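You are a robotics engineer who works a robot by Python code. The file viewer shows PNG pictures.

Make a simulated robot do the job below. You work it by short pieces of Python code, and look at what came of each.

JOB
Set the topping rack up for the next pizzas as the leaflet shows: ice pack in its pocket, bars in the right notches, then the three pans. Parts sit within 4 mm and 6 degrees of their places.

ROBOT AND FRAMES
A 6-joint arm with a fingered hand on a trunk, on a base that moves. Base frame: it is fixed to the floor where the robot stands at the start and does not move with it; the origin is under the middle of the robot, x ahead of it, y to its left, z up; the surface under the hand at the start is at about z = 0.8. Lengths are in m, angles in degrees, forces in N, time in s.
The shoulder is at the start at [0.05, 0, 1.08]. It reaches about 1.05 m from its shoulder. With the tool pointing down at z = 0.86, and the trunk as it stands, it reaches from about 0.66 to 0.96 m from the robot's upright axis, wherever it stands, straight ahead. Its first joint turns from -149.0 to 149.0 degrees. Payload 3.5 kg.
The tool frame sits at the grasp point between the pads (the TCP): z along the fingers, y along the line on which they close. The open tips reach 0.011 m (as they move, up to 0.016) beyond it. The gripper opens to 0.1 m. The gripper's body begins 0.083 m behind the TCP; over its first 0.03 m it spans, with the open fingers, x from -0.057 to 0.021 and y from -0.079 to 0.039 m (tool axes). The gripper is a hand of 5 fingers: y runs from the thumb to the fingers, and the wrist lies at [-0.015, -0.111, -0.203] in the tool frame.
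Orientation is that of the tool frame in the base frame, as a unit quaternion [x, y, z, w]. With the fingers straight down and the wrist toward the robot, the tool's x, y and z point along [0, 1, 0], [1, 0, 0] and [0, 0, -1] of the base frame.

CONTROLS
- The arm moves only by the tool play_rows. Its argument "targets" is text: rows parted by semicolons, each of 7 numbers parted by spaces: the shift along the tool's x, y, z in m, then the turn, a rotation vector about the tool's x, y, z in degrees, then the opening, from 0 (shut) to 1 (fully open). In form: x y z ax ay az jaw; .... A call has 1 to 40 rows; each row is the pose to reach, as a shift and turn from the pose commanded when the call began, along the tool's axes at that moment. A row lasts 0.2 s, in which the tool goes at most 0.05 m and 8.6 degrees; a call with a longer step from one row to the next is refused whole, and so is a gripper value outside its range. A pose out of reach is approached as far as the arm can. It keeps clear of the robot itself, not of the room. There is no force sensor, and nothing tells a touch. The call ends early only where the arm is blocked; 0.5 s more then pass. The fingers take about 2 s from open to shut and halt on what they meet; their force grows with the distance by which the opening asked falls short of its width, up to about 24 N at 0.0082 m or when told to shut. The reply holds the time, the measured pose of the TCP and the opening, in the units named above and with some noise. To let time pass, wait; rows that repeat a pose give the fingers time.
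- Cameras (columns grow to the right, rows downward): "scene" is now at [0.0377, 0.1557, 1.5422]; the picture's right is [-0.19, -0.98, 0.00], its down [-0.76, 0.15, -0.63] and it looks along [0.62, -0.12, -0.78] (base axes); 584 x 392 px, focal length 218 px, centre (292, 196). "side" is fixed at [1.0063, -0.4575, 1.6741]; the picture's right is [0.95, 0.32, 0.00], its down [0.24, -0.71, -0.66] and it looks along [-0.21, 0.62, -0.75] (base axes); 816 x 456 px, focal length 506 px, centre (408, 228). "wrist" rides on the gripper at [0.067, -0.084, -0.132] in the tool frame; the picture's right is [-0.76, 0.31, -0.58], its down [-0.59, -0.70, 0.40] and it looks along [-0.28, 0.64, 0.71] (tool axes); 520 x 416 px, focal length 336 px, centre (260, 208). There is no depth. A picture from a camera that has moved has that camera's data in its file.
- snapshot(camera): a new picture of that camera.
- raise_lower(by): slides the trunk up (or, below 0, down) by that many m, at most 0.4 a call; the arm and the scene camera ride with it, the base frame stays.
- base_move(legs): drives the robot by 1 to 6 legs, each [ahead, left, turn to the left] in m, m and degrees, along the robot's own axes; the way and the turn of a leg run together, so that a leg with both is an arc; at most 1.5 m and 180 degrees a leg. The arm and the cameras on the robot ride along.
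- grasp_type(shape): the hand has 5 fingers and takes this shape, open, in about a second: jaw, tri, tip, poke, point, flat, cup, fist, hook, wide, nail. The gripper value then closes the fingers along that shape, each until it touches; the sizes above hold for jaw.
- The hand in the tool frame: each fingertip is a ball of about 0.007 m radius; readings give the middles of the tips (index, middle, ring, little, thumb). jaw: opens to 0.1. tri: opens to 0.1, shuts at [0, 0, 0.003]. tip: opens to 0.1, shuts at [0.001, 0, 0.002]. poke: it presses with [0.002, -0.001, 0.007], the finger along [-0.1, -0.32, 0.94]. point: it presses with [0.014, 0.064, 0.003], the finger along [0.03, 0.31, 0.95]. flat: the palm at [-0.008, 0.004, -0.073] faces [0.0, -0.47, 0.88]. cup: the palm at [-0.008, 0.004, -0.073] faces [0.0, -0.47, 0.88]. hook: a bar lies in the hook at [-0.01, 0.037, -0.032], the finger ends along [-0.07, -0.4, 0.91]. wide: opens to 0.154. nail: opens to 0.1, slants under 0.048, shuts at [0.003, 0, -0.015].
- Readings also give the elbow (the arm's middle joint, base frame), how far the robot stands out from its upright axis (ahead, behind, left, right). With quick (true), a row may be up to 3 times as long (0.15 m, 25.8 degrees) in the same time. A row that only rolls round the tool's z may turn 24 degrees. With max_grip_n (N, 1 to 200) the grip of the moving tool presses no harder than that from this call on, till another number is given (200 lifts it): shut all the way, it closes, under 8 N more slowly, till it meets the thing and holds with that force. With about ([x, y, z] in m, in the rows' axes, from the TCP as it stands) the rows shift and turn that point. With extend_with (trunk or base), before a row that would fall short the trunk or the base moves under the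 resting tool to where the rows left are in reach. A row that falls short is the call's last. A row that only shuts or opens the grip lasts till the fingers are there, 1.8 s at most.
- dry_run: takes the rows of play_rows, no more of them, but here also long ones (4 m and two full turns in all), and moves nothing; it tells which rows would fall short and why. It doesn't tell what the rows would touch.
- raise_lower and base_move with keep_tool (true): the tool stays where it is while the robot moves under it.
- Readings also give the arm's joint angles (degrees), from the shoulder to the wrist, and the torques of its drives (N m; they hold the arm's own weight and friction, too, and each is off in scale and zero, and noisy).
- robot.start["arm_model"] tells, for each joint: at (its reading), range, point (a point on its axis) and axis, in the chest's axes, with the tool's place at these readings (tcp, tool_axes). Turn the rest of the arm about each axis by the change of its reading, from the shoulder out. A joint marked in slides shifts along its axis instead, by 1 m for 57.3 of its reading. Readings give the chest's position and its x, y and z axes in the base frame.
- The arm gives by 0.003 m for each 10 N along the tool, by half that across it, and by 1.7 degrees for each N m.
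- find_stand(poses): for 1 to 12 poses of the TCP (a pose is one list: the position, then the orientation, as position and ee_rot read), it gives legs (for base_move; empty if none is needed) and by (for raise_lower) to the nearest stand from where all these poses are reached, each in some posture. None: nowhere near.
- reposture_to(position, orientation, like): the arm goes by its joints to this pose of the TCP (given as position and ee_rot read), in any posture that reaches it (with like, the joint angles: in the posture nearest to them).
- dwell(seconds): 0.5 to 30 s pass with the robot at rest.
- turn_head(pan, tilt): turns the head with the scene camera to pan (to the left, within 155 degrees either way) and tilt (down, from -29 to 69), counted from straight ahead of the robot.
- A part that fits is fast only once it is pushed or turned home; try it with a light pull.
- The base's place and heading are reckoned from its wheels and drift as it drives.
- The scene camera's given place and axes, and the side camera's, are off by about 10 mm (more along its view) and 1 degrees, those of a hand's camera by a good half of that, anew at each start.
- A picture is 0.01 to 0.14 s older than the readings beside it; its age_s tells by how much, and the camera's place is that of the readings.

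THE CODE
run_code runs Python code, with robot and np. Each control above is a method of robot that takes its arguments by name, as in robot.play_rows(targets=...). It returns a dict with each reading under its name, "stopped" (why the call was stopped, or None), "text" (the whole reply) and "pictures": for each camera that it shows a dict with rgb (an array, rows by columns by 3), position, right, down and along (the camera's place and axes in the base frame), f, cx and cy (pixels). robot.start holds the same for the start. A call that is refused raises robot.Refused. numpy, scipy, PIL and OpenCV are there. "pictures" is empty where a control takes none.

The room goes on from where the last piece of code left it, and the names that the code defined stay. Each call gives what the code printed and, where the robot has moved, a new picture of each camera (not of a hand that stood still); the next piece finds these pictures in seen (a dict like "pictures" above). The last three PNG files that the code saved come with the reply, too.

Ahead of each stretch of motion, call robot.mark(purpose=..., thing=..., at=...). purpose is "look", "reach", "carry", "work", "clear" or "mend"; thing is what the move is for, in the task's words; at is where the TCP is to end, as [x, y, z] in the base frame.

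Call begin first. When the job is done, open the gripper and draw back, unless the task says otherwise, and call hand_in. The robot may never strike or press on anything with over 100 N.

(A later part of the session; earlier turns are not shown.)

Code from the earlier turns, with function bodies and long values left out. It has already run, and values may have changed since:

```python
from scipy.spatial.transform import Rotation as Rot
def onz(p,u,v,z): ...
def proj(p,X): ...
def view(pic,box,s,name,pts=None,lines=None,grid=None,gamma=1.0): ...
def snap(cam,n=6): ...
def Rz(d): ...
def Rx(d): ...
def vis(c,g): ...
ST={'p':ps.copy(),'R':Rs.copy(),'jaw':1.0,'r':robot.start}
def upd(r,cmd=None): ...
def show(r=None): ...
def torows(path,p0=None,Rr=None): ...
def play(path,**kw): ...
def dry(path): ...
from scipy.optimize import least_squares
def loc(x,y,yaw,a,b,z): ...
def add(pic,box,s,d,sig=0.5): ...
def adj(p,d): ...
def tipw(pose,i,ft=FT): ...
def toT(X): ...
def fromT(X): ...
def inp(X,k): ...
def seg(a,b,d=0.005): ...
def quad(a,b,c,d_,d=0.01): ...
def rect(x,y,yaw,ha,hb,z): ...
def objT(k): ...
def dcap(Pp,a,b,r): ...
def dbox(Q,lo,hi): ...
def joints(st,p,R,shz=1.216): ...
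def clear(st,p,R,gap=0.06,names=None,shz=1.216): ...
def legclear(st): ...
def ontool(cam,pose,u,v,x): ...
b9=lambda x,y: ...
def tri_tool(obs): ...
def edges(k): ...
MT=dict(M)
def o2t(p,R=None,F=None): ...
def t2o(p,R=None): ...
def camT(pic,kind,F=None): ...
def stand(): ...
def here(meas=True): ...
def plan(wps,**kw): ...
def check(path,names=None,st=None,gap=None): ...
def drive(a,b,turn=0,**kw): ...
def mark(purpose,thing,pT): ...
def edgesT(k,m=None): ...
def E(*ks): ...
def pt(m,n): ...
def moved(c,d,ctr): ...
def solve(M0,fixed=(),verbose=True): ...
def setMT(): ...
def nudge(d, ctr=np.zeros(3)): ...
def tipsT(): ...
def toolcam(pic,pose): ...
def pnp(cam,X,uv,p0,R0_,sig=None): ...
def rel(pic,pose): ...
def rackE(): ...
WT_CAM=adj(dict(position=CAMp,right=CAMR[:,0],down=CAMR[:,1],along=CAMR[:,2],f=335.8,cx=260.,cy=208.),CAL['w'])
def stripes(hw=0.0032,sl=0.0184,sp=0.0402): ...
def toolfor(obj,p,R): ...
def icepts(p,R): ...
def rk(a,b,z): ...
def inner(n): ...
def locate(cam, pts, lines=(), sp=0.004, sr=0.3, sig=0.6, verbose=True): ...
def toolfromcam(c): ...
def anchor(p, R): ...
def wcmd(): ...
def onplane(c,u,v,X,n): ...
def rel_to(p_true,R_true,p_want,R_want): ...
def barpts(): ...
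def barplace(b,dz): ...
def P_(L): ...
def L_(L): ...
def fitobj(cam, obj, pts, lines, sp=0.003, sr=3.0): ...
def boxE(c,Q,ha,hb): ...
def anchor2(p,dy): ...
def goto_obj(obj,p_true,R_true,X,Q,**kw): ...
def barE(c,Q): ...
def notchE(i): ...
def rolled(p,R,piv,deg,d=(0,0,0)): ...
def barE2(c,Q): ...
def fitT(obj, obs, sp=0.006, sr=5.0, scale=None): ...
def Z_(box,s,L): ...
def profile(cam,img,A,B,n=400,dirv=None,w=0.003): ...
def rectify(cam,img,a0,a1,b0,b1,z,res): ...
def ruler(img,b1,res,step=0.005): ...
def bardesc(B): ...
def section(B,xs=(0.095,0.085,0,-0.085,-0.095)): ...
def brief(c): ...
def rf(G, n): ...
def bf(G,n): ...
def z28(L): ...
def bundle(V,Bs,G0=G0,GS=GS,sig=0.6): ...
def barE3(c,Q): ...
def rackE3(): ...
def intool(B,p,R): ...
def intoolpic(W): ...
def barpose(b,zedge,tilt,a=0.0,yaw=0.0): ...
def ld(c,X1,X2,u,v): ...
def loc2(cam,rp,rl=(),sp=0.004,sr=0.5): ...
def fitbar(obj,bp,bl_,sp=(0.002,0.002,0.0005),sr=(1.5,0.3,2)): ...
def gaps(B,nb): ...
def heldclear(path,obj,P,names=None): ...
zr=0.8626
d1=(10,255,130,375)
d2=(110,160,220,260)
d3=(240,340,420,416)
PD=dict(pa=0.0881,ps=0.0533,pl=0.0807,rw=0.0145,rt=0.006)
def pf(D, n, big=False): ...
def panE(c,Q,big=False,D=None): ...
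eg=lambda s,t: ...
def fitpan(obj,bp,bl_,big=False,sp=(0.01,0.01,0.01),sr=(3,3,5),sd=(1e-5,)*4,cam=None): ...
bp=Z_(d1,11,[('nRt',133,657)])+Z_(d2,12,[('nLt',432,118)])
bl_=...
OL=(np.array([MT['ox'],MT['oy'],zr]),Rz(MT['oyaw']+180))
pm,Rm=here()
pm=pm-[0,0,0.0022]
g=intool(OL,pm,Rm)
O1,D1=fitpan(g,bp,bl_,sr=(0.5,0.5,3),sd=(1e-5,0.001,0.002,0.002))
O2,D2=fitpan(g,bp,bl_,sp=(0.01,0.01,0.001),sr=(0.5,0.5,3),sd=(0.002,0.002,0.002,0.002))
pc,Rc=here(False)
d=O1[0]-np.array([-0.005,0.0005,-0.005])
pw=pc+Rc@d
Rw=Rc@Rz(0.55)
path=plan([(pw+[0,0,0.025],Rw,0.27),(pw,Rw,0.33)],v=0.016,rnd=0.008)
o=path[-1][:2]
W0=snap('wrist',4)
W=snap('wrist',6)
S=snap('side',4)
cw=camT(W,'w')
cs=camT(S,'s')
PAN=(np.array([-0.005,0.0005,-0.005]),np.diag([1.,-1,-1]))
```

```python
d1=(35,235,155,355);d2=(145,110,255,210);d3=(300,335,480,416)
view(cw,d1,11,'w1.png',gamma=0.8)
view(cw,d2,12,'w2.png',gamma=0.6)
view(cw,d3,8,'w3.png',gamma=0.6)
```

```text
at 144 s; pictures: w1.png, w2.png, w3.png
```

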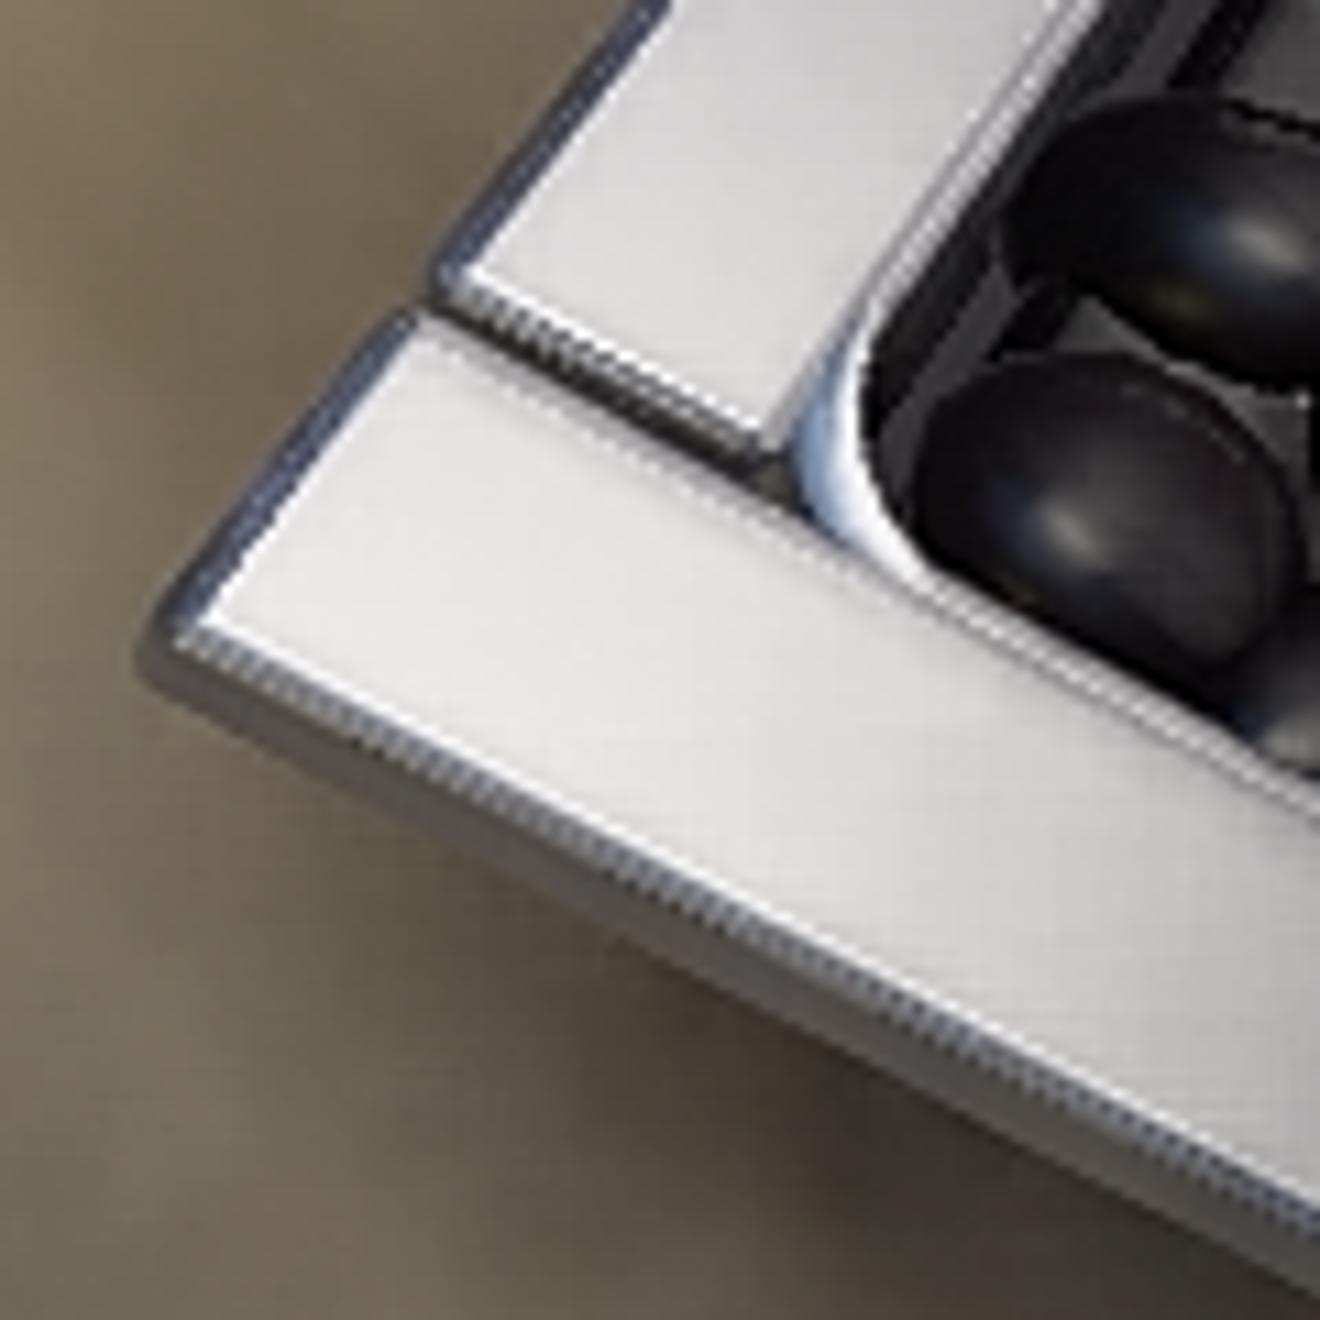

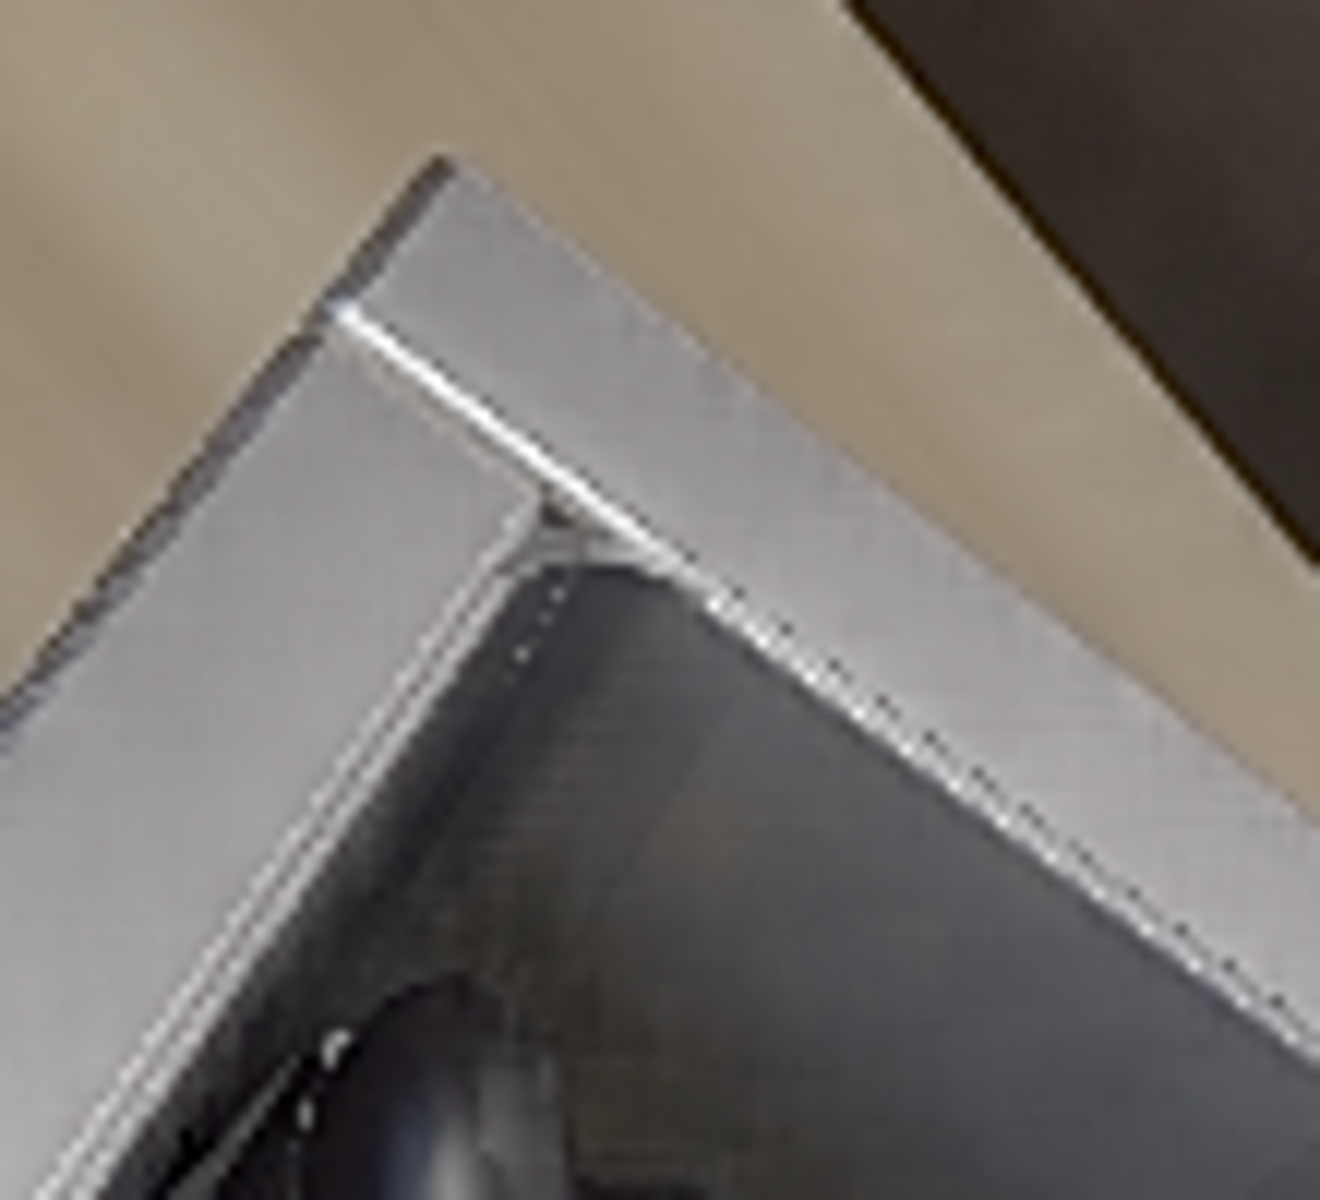

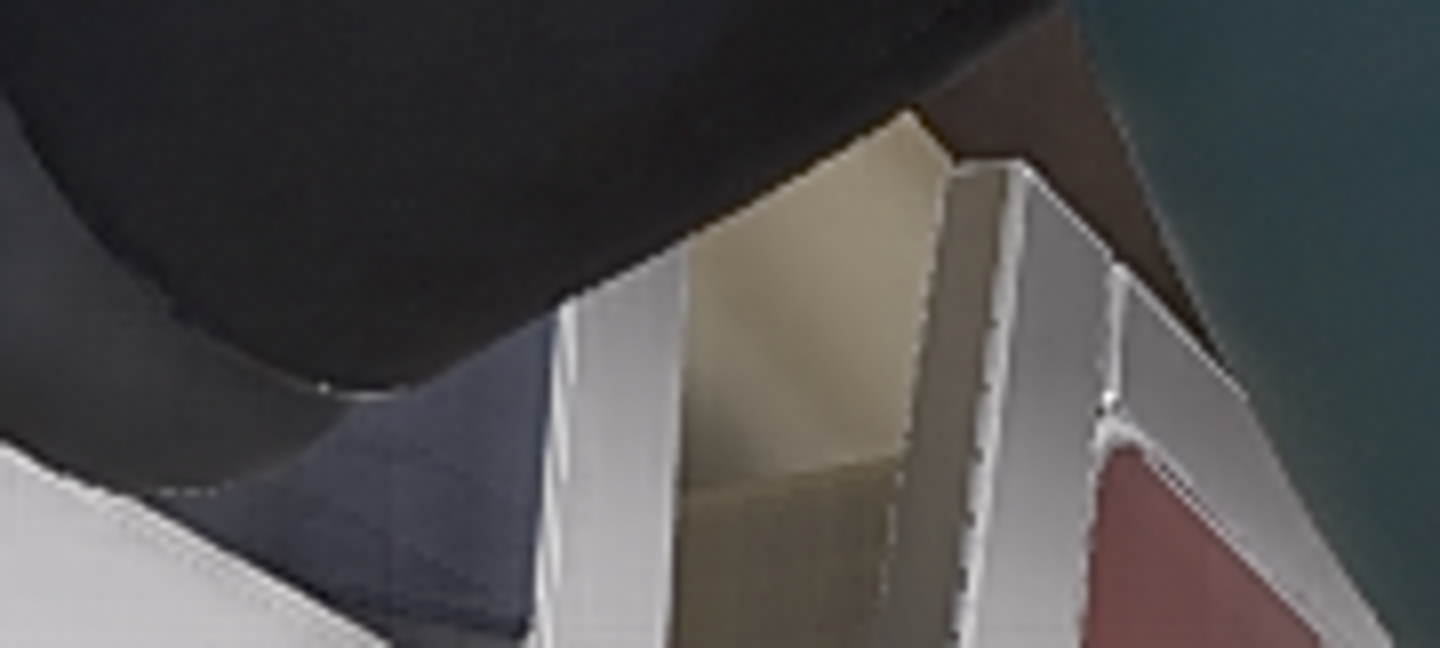

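```python
bp=Z_(d1,11,[('nRt',152,635),('nRb',130,682)])+Z_(d2,12,[('nLt',440,148)])
bl_=Z_(d1,11,[(*eg('n','t'),640,3),(*eg('R','t'),1318,1238),(*eg('R','b'),1318,1297),(*eg('R','i'),1318,790),(*eg('n','i'),1105,3)])+Z_(d2,12,[(*eg('L','t'),1318,815),(*eg('L','i'),1318,1068),(*eg('n','i'),105,1197)])+Z_(d3,8,[(*eg('f','i'),555,305),(*eg('f','i'),525,630),(*eg('f','t'),692,240),(*eg('f','t'),668,645),(*eg('R','i'),390,645)])
O1,D1=fitpan(PAN,bp,bl_,sr=(3,3,3),sd=(1e-5,1e-5,1e-5,0.003));intool(O1,np.zeros(3),np.eye(3))
print([np.round(O1[1].T@(np.array(t)-O1[0])*1000,1) for t in ST['r']['fingertips']])
top=onz(cw,(d3[0]+1015/8,d3[1]+155/8),zr) if 0 else None
X=pt(MT,'red.FL');print(np.round((proj(cw,X)-d3[:2])*8),np.round((proj(cw,X-[0,0,0.01])-d3[:2])*8))
```

```text
moved [0.4 0.9 5.5] [-0.64 -0.01 -1.56] sd [0.1 0.2 0.3] [0.44 0.32 0.11] {'pa': np.float64(88.1), 'ps': np.float64(53.2), 'pl': 80.7, 'rw': np.float64(13.5), 'rt': np.float64(7.8)} [-0.1 -0.  -0.3  0.   0.5 -0.1 -0.4 -0.1  0.3 -0.  -0.1 -0.1 -0.3  0.6 -0.2 -0.1 -0.   0.3  0.2]
bar in tool [-4.6  1.4  0.5] [-0.64 -0.01 -1.56]
[array([ 10.2, -27.3,  -4.2]), array([ -7.2, -29.6,  -3. ]), array([-24.4, -32.5,   0.6]), array([-39. , -36.9,  14.3]), array([ 5.8, 26.1, -0.9])]
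[1023.  156.] [919. 166.]
at 144 s; pictures: none, as the robot has not moved
```

```python
PD['rt']=0.0067
pc,Rc=here(False)
mark('mend','olive pan',pc+[0,0,0.016])
play([(*t2o(pc,Rc),0.42),(*t2o(pc+[0,0,0.010],Rc),0.42),(*t2o(pc+[0,0,0.018],Rc),0.5),(*t2o(pc+[0,0,0.020],Rc),0.6)])
cmd=(ST['p'].copy(),ST['R'].copy())
r=robot.grasp_type(shape='wide');upd(r,cmd);ST['jaw']=1.0;show()
W=snap('wrist',4);S=snap('side',4);cw=camT(W,'w');cs=camT(S,'s')
view(cw,(0,0,520,416),2.8,'w.png',gamma=0.7)
view(cs,(450,140,590,280),9,'s.png',gamma=0.7)
```

```text
err mm [-0.8 -1.4  3.6] deg [0.   0.   0.04]
  stopped None
  time 146.0
  position [1.002, 0.3018, 0.8836]
  ee_rot [0.537, 0.844, 0.0, 0.0]
  finger_gap 0.1515
  fingertips [[0.0063, 0.079, -0.0186], [-0.0112, 0.0805, -0.0143], [-0.0273, 0.0794, -0.0146], [-0.0461, 0.0722, -0.0388], [-0.001, -0.0837, -0.0124]]
  joint angles [-9.5, 77.7, 0.0, 7.9, 13.5, -42.4, -22.1]
  joint torques [0.38, 16.65, 0.31, -5.42, 0.27, 0.92, 0.04]
  trunk travel left (down, up) [-0.712, -0.002]
  robot x, y, heading [0.2601, 0.1319, 0.6]
  chest position [0.2616, 0.1367, 1.2183]
at 146 s; pictures: scene, wrist, side, w.png, s.png
```

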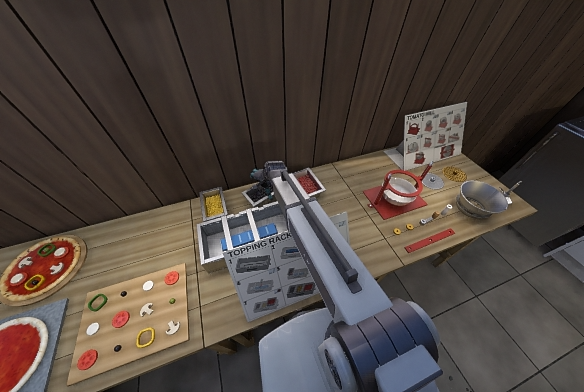

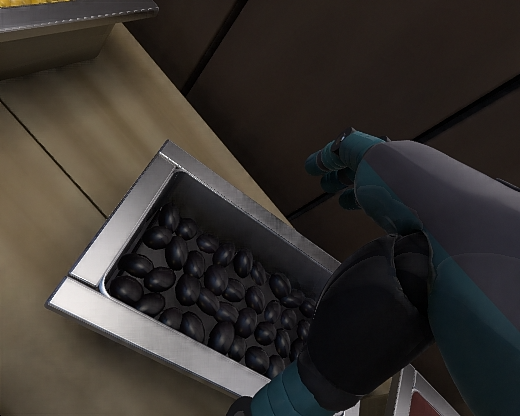

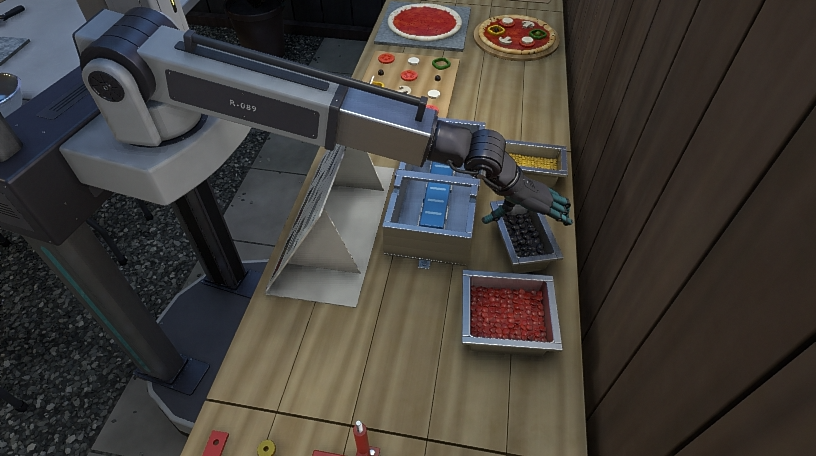

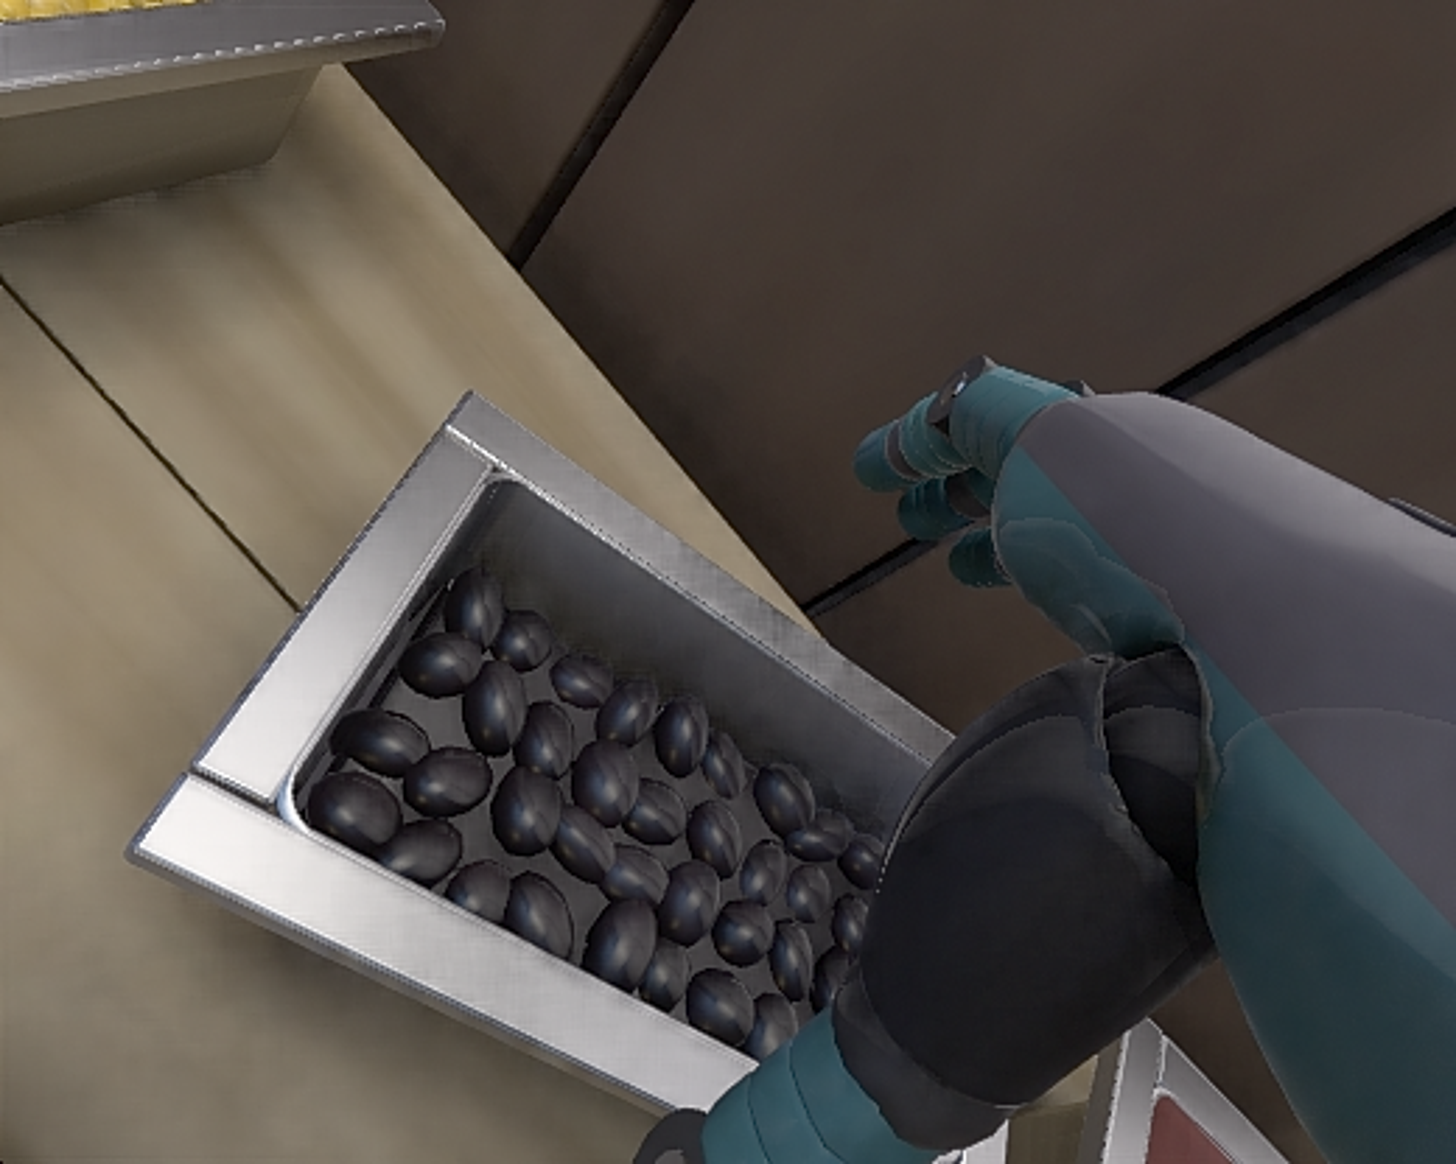

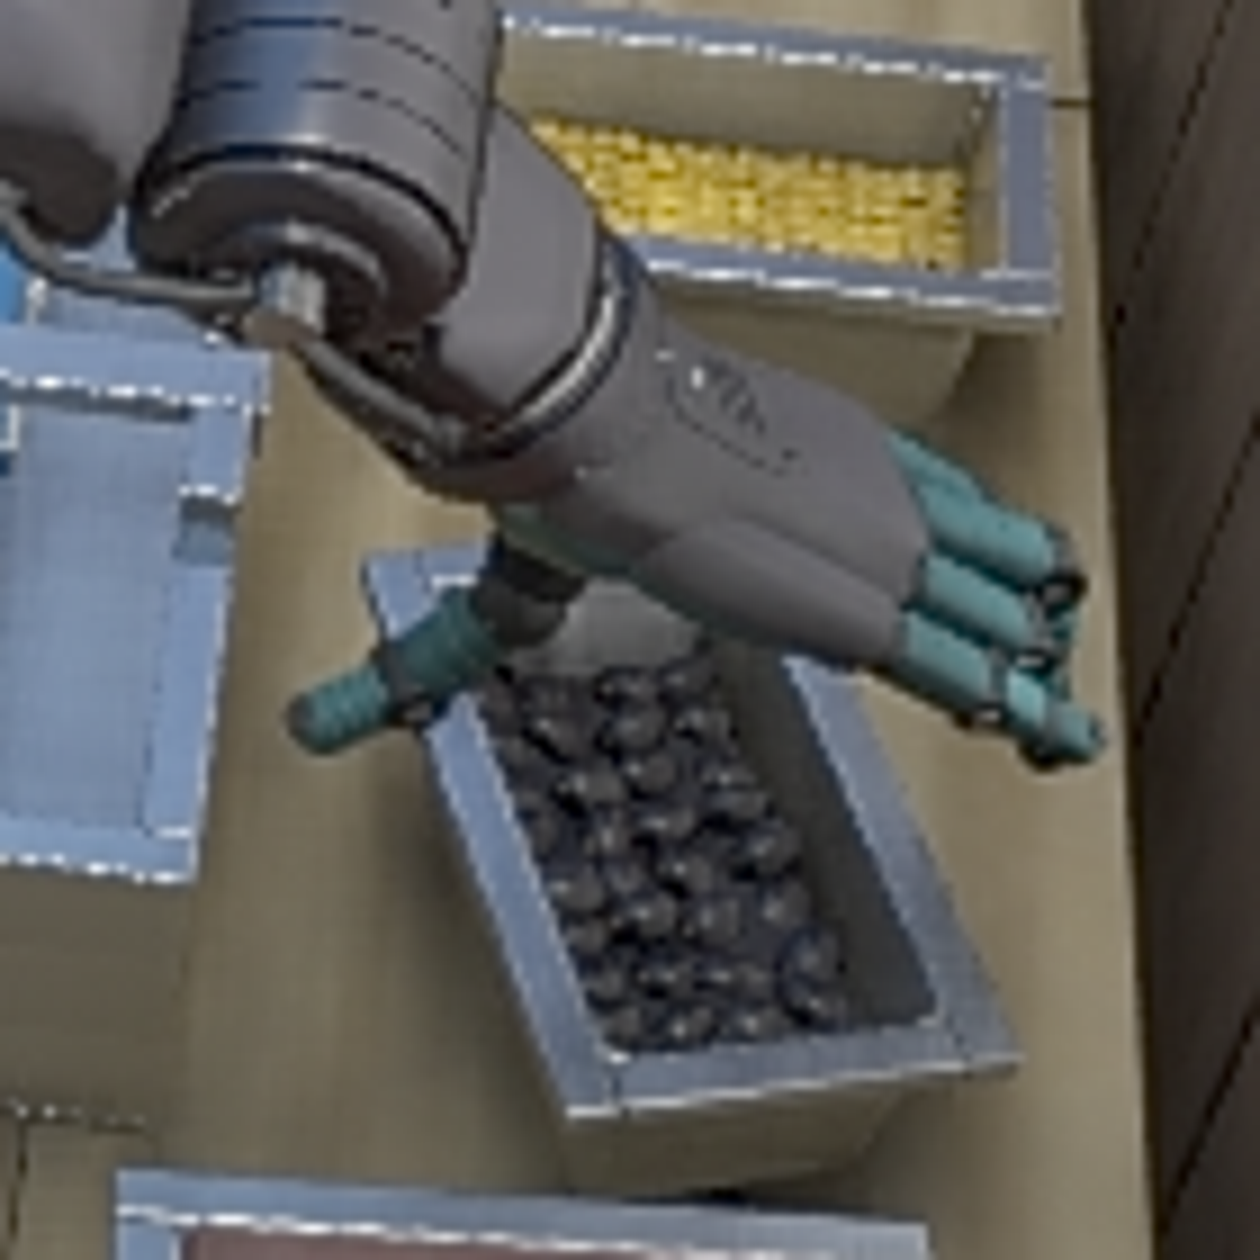

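```python
pc,Rc=here(False);Rw=Rc@Rz(-1.2)
pw=pc+Rc@[0.0004,0.0014+0.0008,0.0192+0.0040]
path=plan([(pc+Rc@[0,0.001,0.008],Rw,0.88),(pw,Rw,0.79)],v=0.008,rnd=0.003);check(path,gap=0.12,names=['leaf','rack','wall','red','corn'])
mark('reach','olive pan',pw)
o=path[-1][:2];play(path+[(*o,0.76)]);show()
W=snap('wrist',6);S=snap('side',4);cw=camT(W,'w');cs=camT(S,'s')
PAN=(np.array([-0.005,-0.0008,-0.004]),np.diag([1.,-1,-1]))
view(intoolpic(W),(0,0,520,416),2.8,'w.png',gamma=0.7,lines=panE(*PAN))
view(cs,(450,140,590,280),9,'s.png',gamma=0.7)
```

```text
rows 5 L 0.624 0.631 j6 41 42 j7 -24 -22 {'leaf': (17, 'boom', 3), 'rack': (21, 'thumb', 1), 'wall': (37, 'fing', 2)}
err mm [0.7 0.9 3.9] deg [-0.12 -0.19 -0.08]
  stopped None
  time 148.2
  position [1.0052, 0.3054, 0.8608]
  ee_rot [0.529, 0.849, 0.0, 0.002]
  finger_gap 0.118
  fingertips [[0.0056, 0.0632, -0.0049], [-0.011, 0.0659, -0.0018], [-0.0277, 0.0665, -0.0048], [-0.0432, 0.0619, -0.0268], [-0.0002, -0.0619, 0.0003]]
  joint angles [-9.5, 75.8, 0.0, 8.4, 14.8, -40.7, -24.2]
  joint torques [0.3, 16.39, 0.76, -6.0, 0.34, 0.76, 0.15]
  trunk travel left (down, up) [-0.712, -0.002]
  robot x, y, heading [0.2601, 0.1319, 0.6]
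  chest position [0.2617, 0.1367, 1.2183]
at 148 s; pictures: scene, wrist, side, w.png, s.png
```

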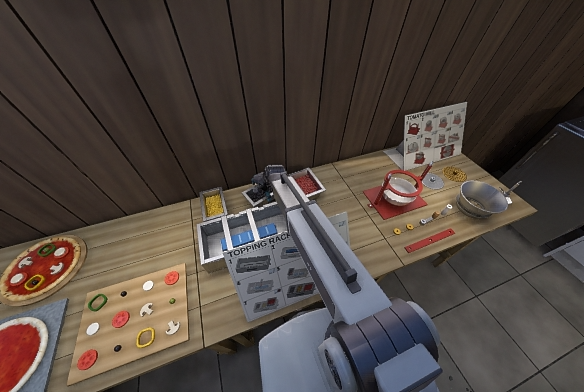

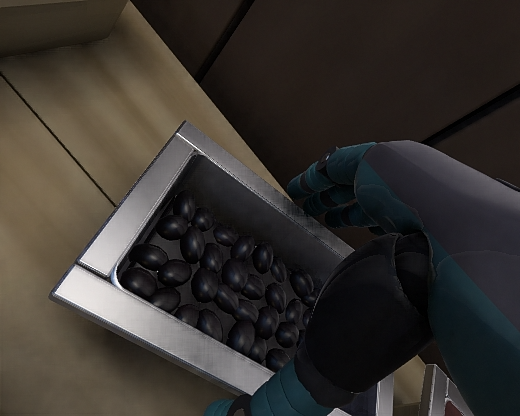

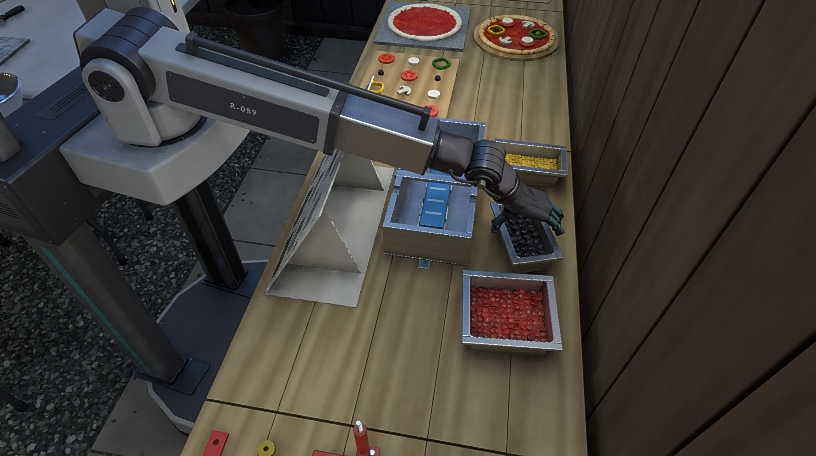

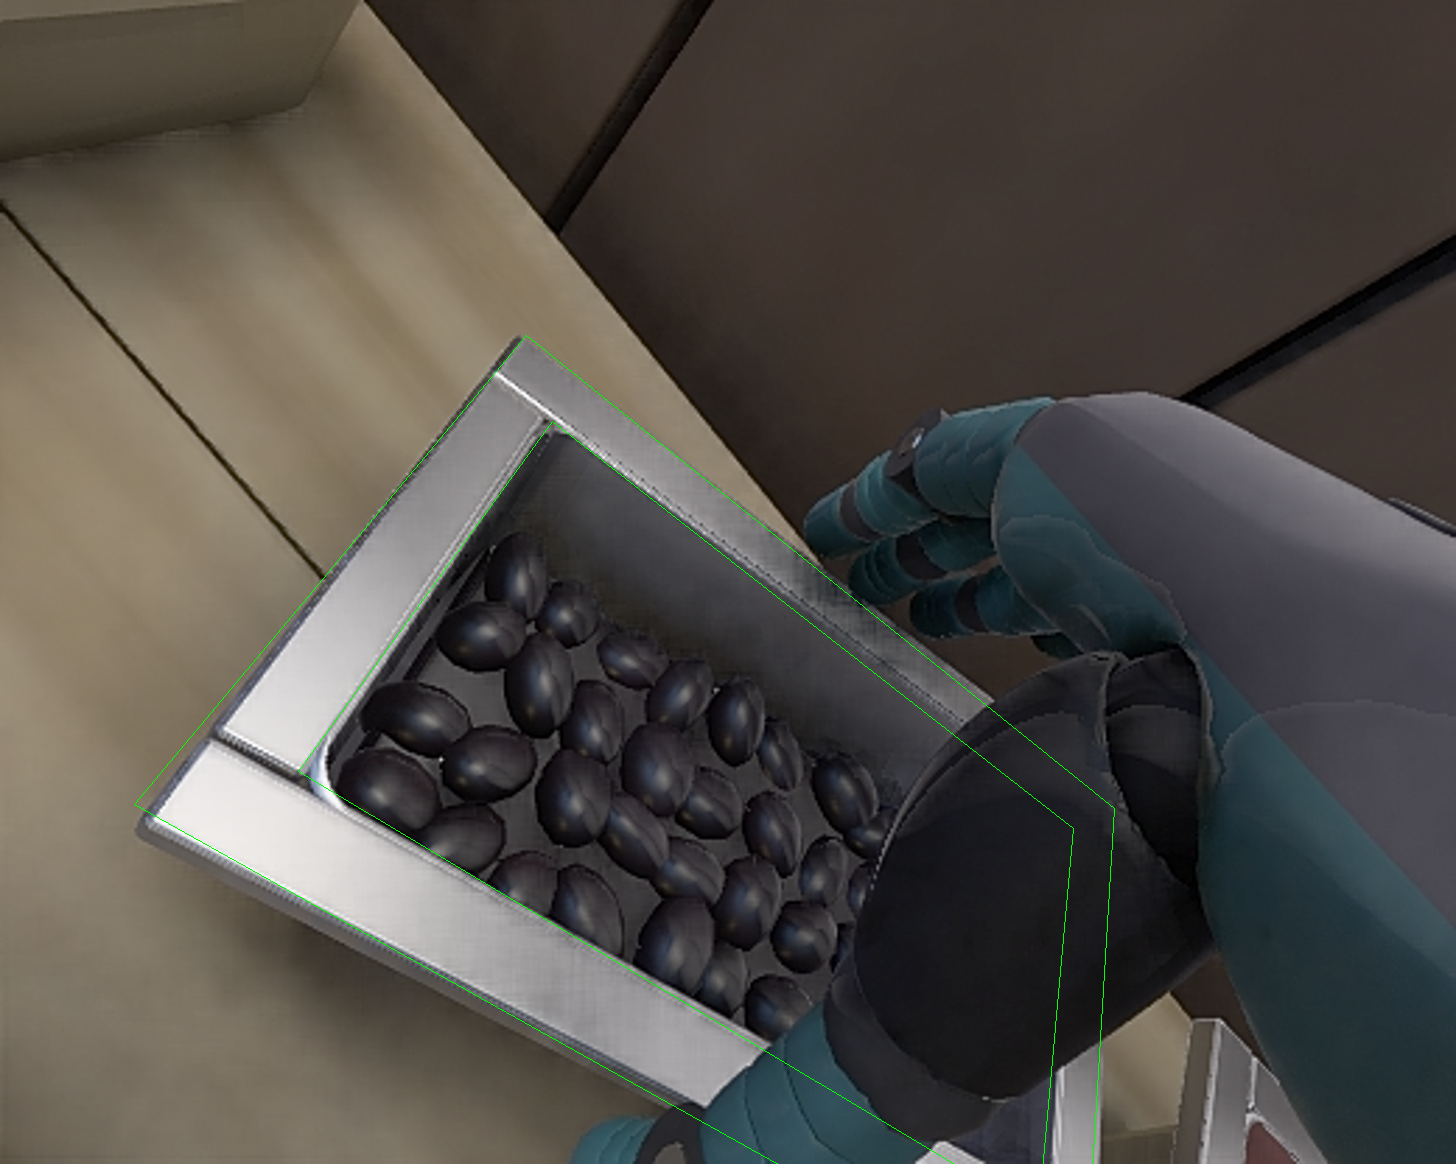

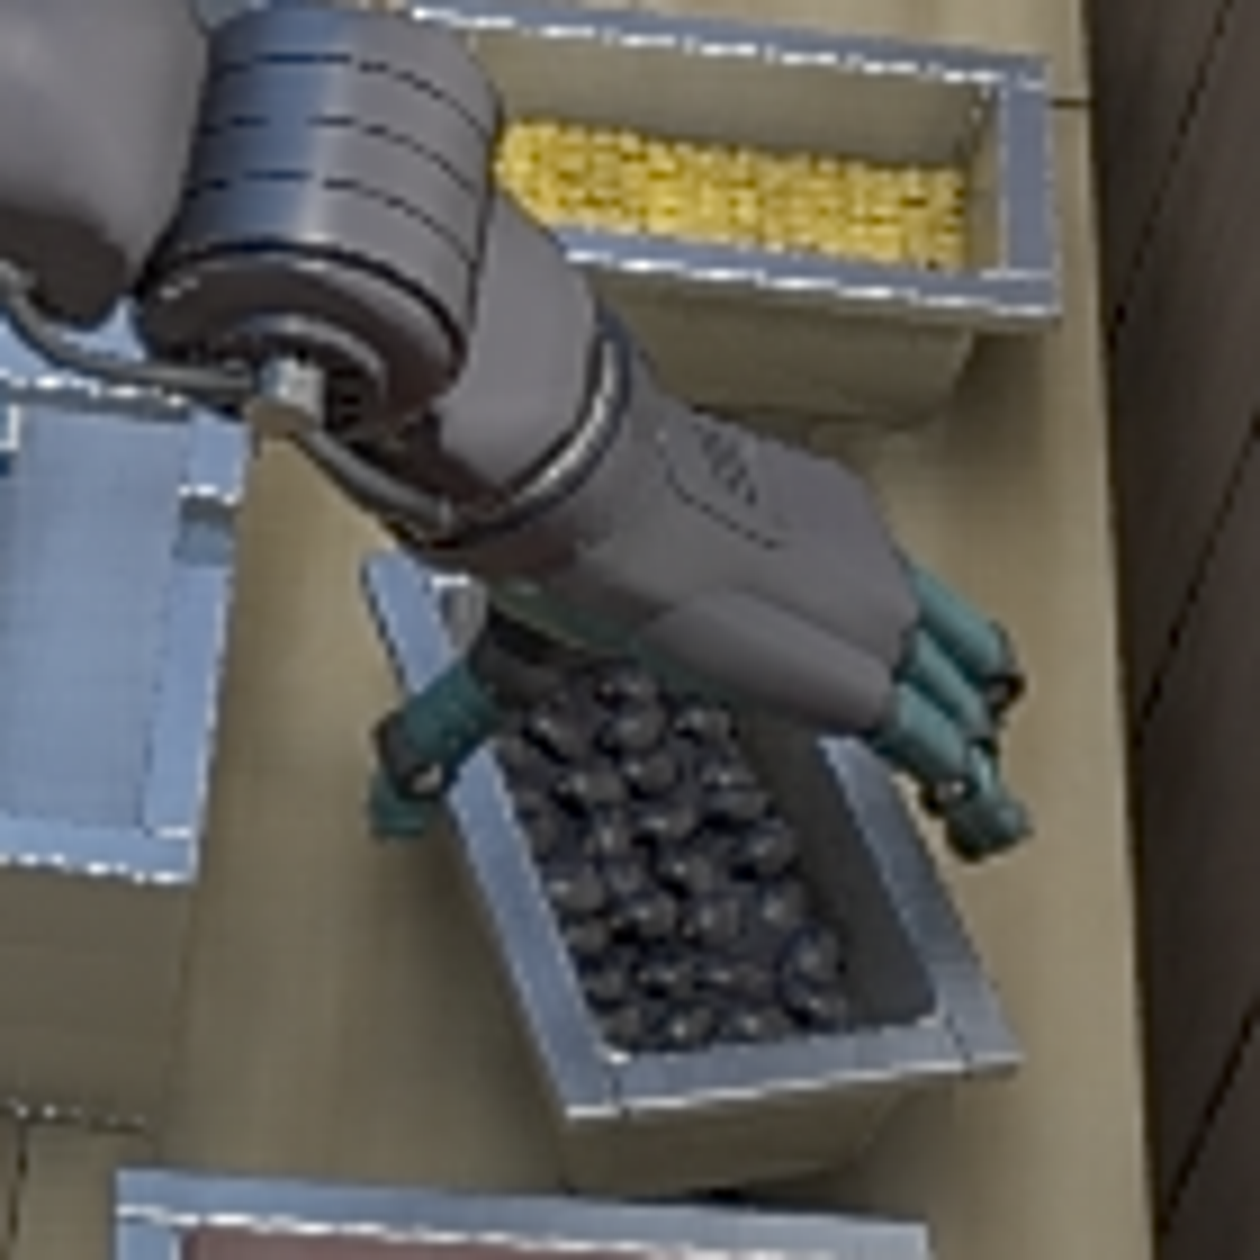

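```python
pc,Rc=here(False)
pw=pc+Rc@[-0.0015,0.0,0.0045];Rw=Rc@Rx(1.5)
o=t2o(pw,Rw);check([(*o,0.7)],gap=0.107,names=['leaf'])
mark('reach','olive pan',pw)
play([(*o,0.75),(*o,0.70)]);print(ST['r']['fingertips'],ST['r']['finger_gap'])
play([(*o,0.0)],max_grip_n=20);show()
W=snap('wrist',6);S=snap('side',4);cw=camT(W,'w');cs=camT(S,'s')
PAN=(np.array([-0.005,-0.001,-0.0075]),Rx(-1.5)@np.diag([1.,-1,-1]))
view(intoolpic(W),(0,0,520,416),2.8,'w.png',gamma=0.7,lines=panE(*PAN))
view(cs,(450,140,590,280),9,'s.png',gamma=0.7)
```

```text
rows 1 L 0.637 0.637 j6 42 42 j7 -23 -23 {'leaf': (17, 'boom', 0)}
err mm [ 0.2 -0.   2.9] deg [ 0.03 -0.41  0.02]
[[0.0064, 0.0601, -0.0022], [-0.0109, 0.0591, 0.0005], [-0.0267, 0.0613, -0.0017], [-0.0428, 0.0545, -0.0216], [-0.0005, -0.0584, 0.0023]] 0.1087
err mm [-0.3 -0.3  3.1] deg [0.02 0.   0.02]
  stopped None
  time 150.2
  position [1.0049, 0.3028, 0.8555]
  ee_rot [0.528, 0.849, -0.011, -0.007]
  finger_gap 0.1067
  fingertips [[0.0064, 0.0601, -0.0022], [-0.0111, 0.0592, 0.0022], [-0.0267, 0.0613, -0.0017], [-0.0432, 0.0533, -0.02], [-0.0008, -0.0576, 0.0013]]
  joint angles [-9.5, 75.8, 0.0, 8.7, 14.0, -42.1, -23.7]
  joint torques [0.69, 15.52, 0.51, -4.85, 0.43, 0.66, 0.15]
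  trunk travel left (down, up) [-0.712, -0.002]
  robot x, y, heading [0.2601, 0.1319, 0.6]
  chest position [0.2615, 0.1365, 1.2183]
at 150 s; pictures: scene, wrist, side, w.png, s.png
```

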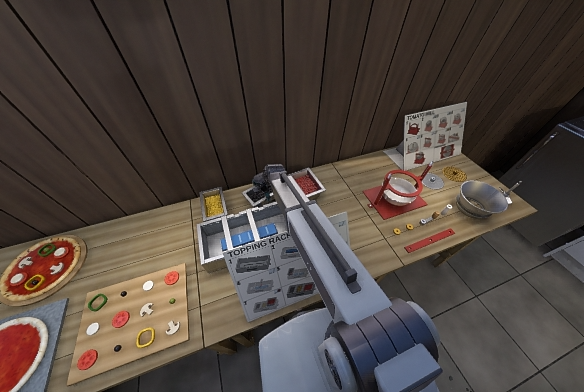

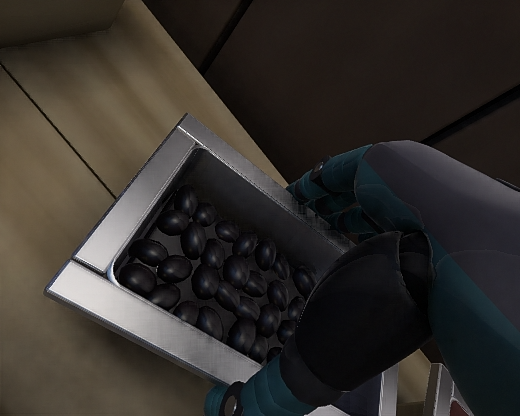

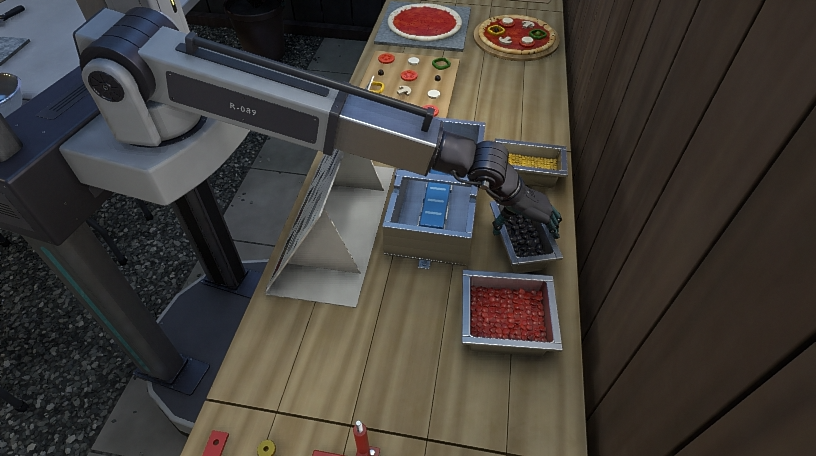

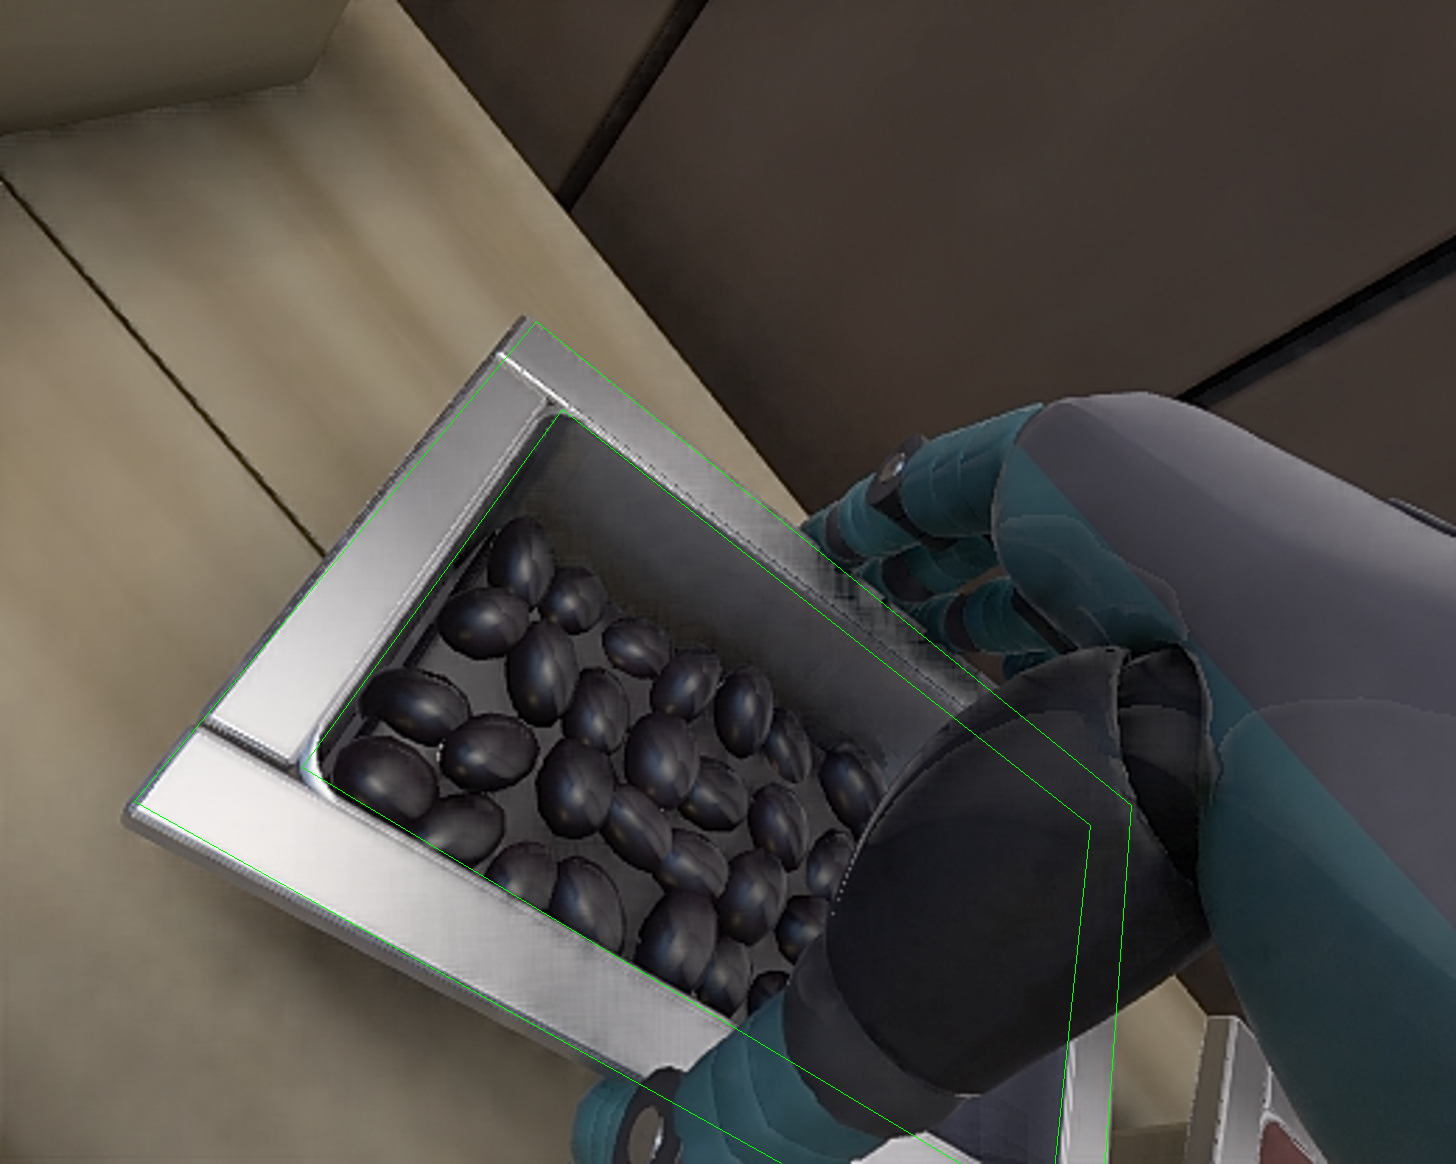

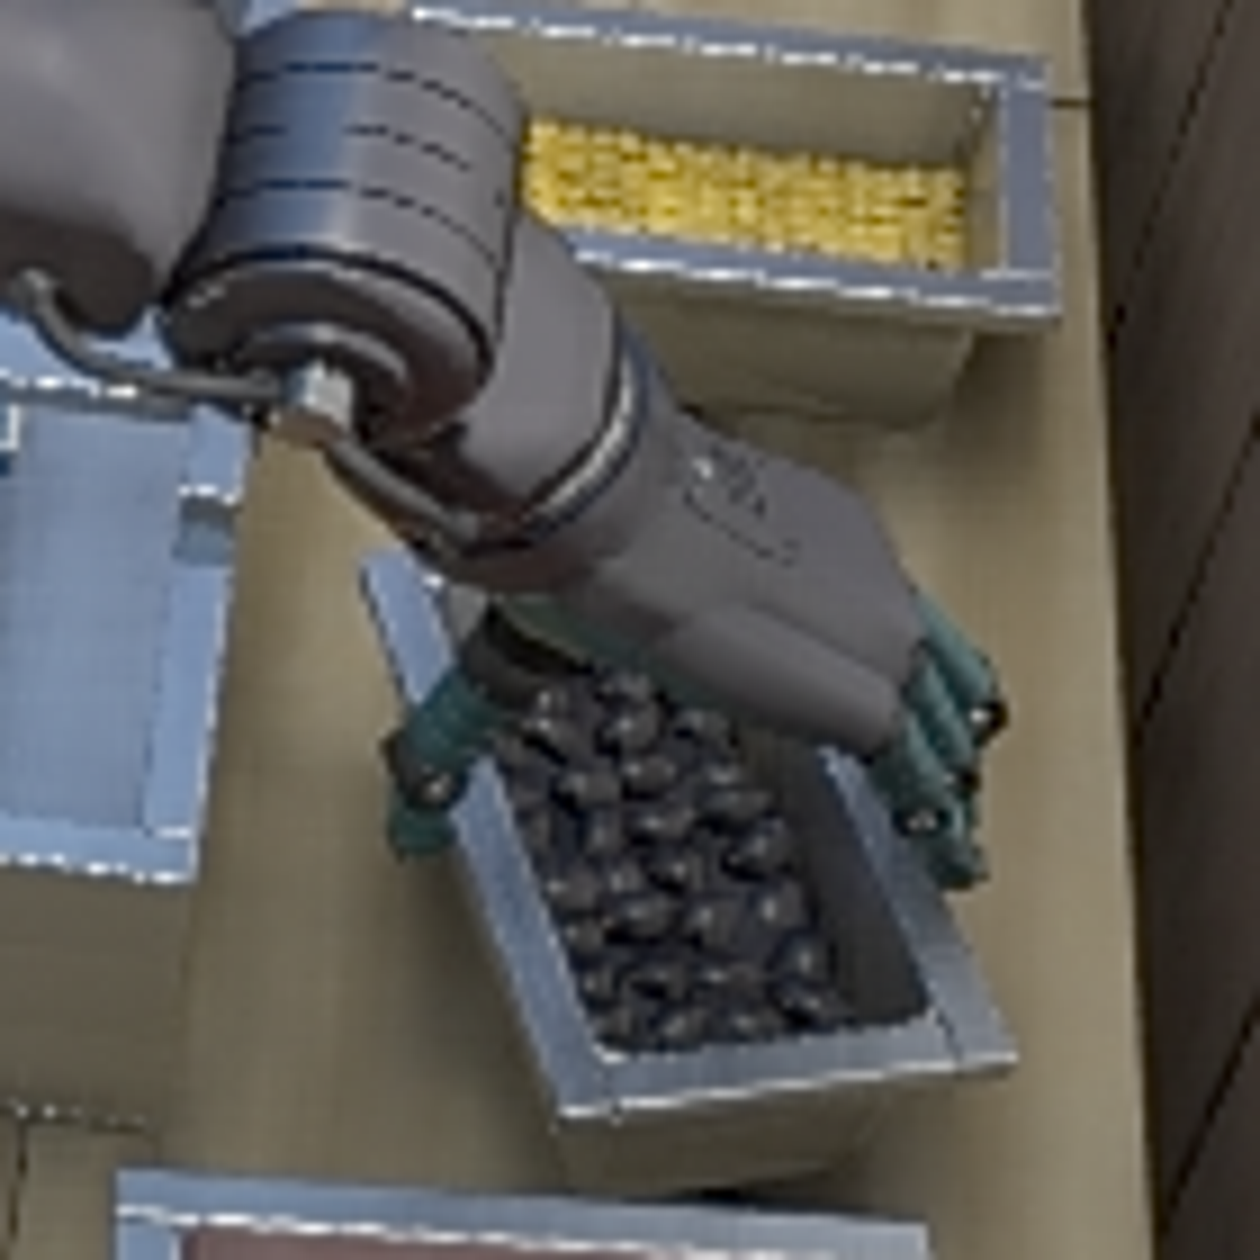

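```python
W=snap('wrist',8);S=snap('side',8);C=snap('scene',6)
wt=intoolpic(W)
view(wt,(0,0,520,416),2.8,'w.png',lines=panE(*PAN))
cs=camT(S,'s');view(cs,(330,60,650,400),3.4,'s.png')
view(camT(C,'w') if False else C,(0,0,584,392),2,'c.png')
print(here(), here(False)[0], stand());show()
```

```text
(array([ 0.198 , -0.1131,  0.8555]), array([[-0.293 ,  0.9558, -0.025 ],
       [ 0.9561,  0.293 , -0.0074],
       [ 0.0003, -0.0261, -0.9997]])) [ 0.1983 -0.1129  0.8524] (np.float64(-0.5645666739533006), np.float64(-0.16269838127453307), np.float64(-8.60354223840819))
  stopped None
  time 150.2
  position [1.0049, 0.3028, 0.8555]
  ee_rot [0.528, 0.849, -0.011, -0.007]
  finger_gap 0.1067
  fingertips [[0.0064, 0.0601, -0.0022], [-0.0111, 0.0592, 0.0022], [-0.0267, 0.0613, -0.0017], [-0.0432, 0.0533, -0.02], [-0.0008, -0.0576, 0.0013]]
  joint angles [-9.5, 75.8, 0.0, 8.7, 14.0, -42.1, -23.7]
  joint torques [0.69, 15.52, 0.51, -4.85, 0.43, 0.66, 0.15]
  trunk travel left (down, up) [-0.712, -0.002]
  robot x, y, heading [0.2601, 0.1319, 0.6]
  chest position [0.2615, 0.1365, 1.2183]
at 150 s; pictures: w.png, s.png, c.png
```

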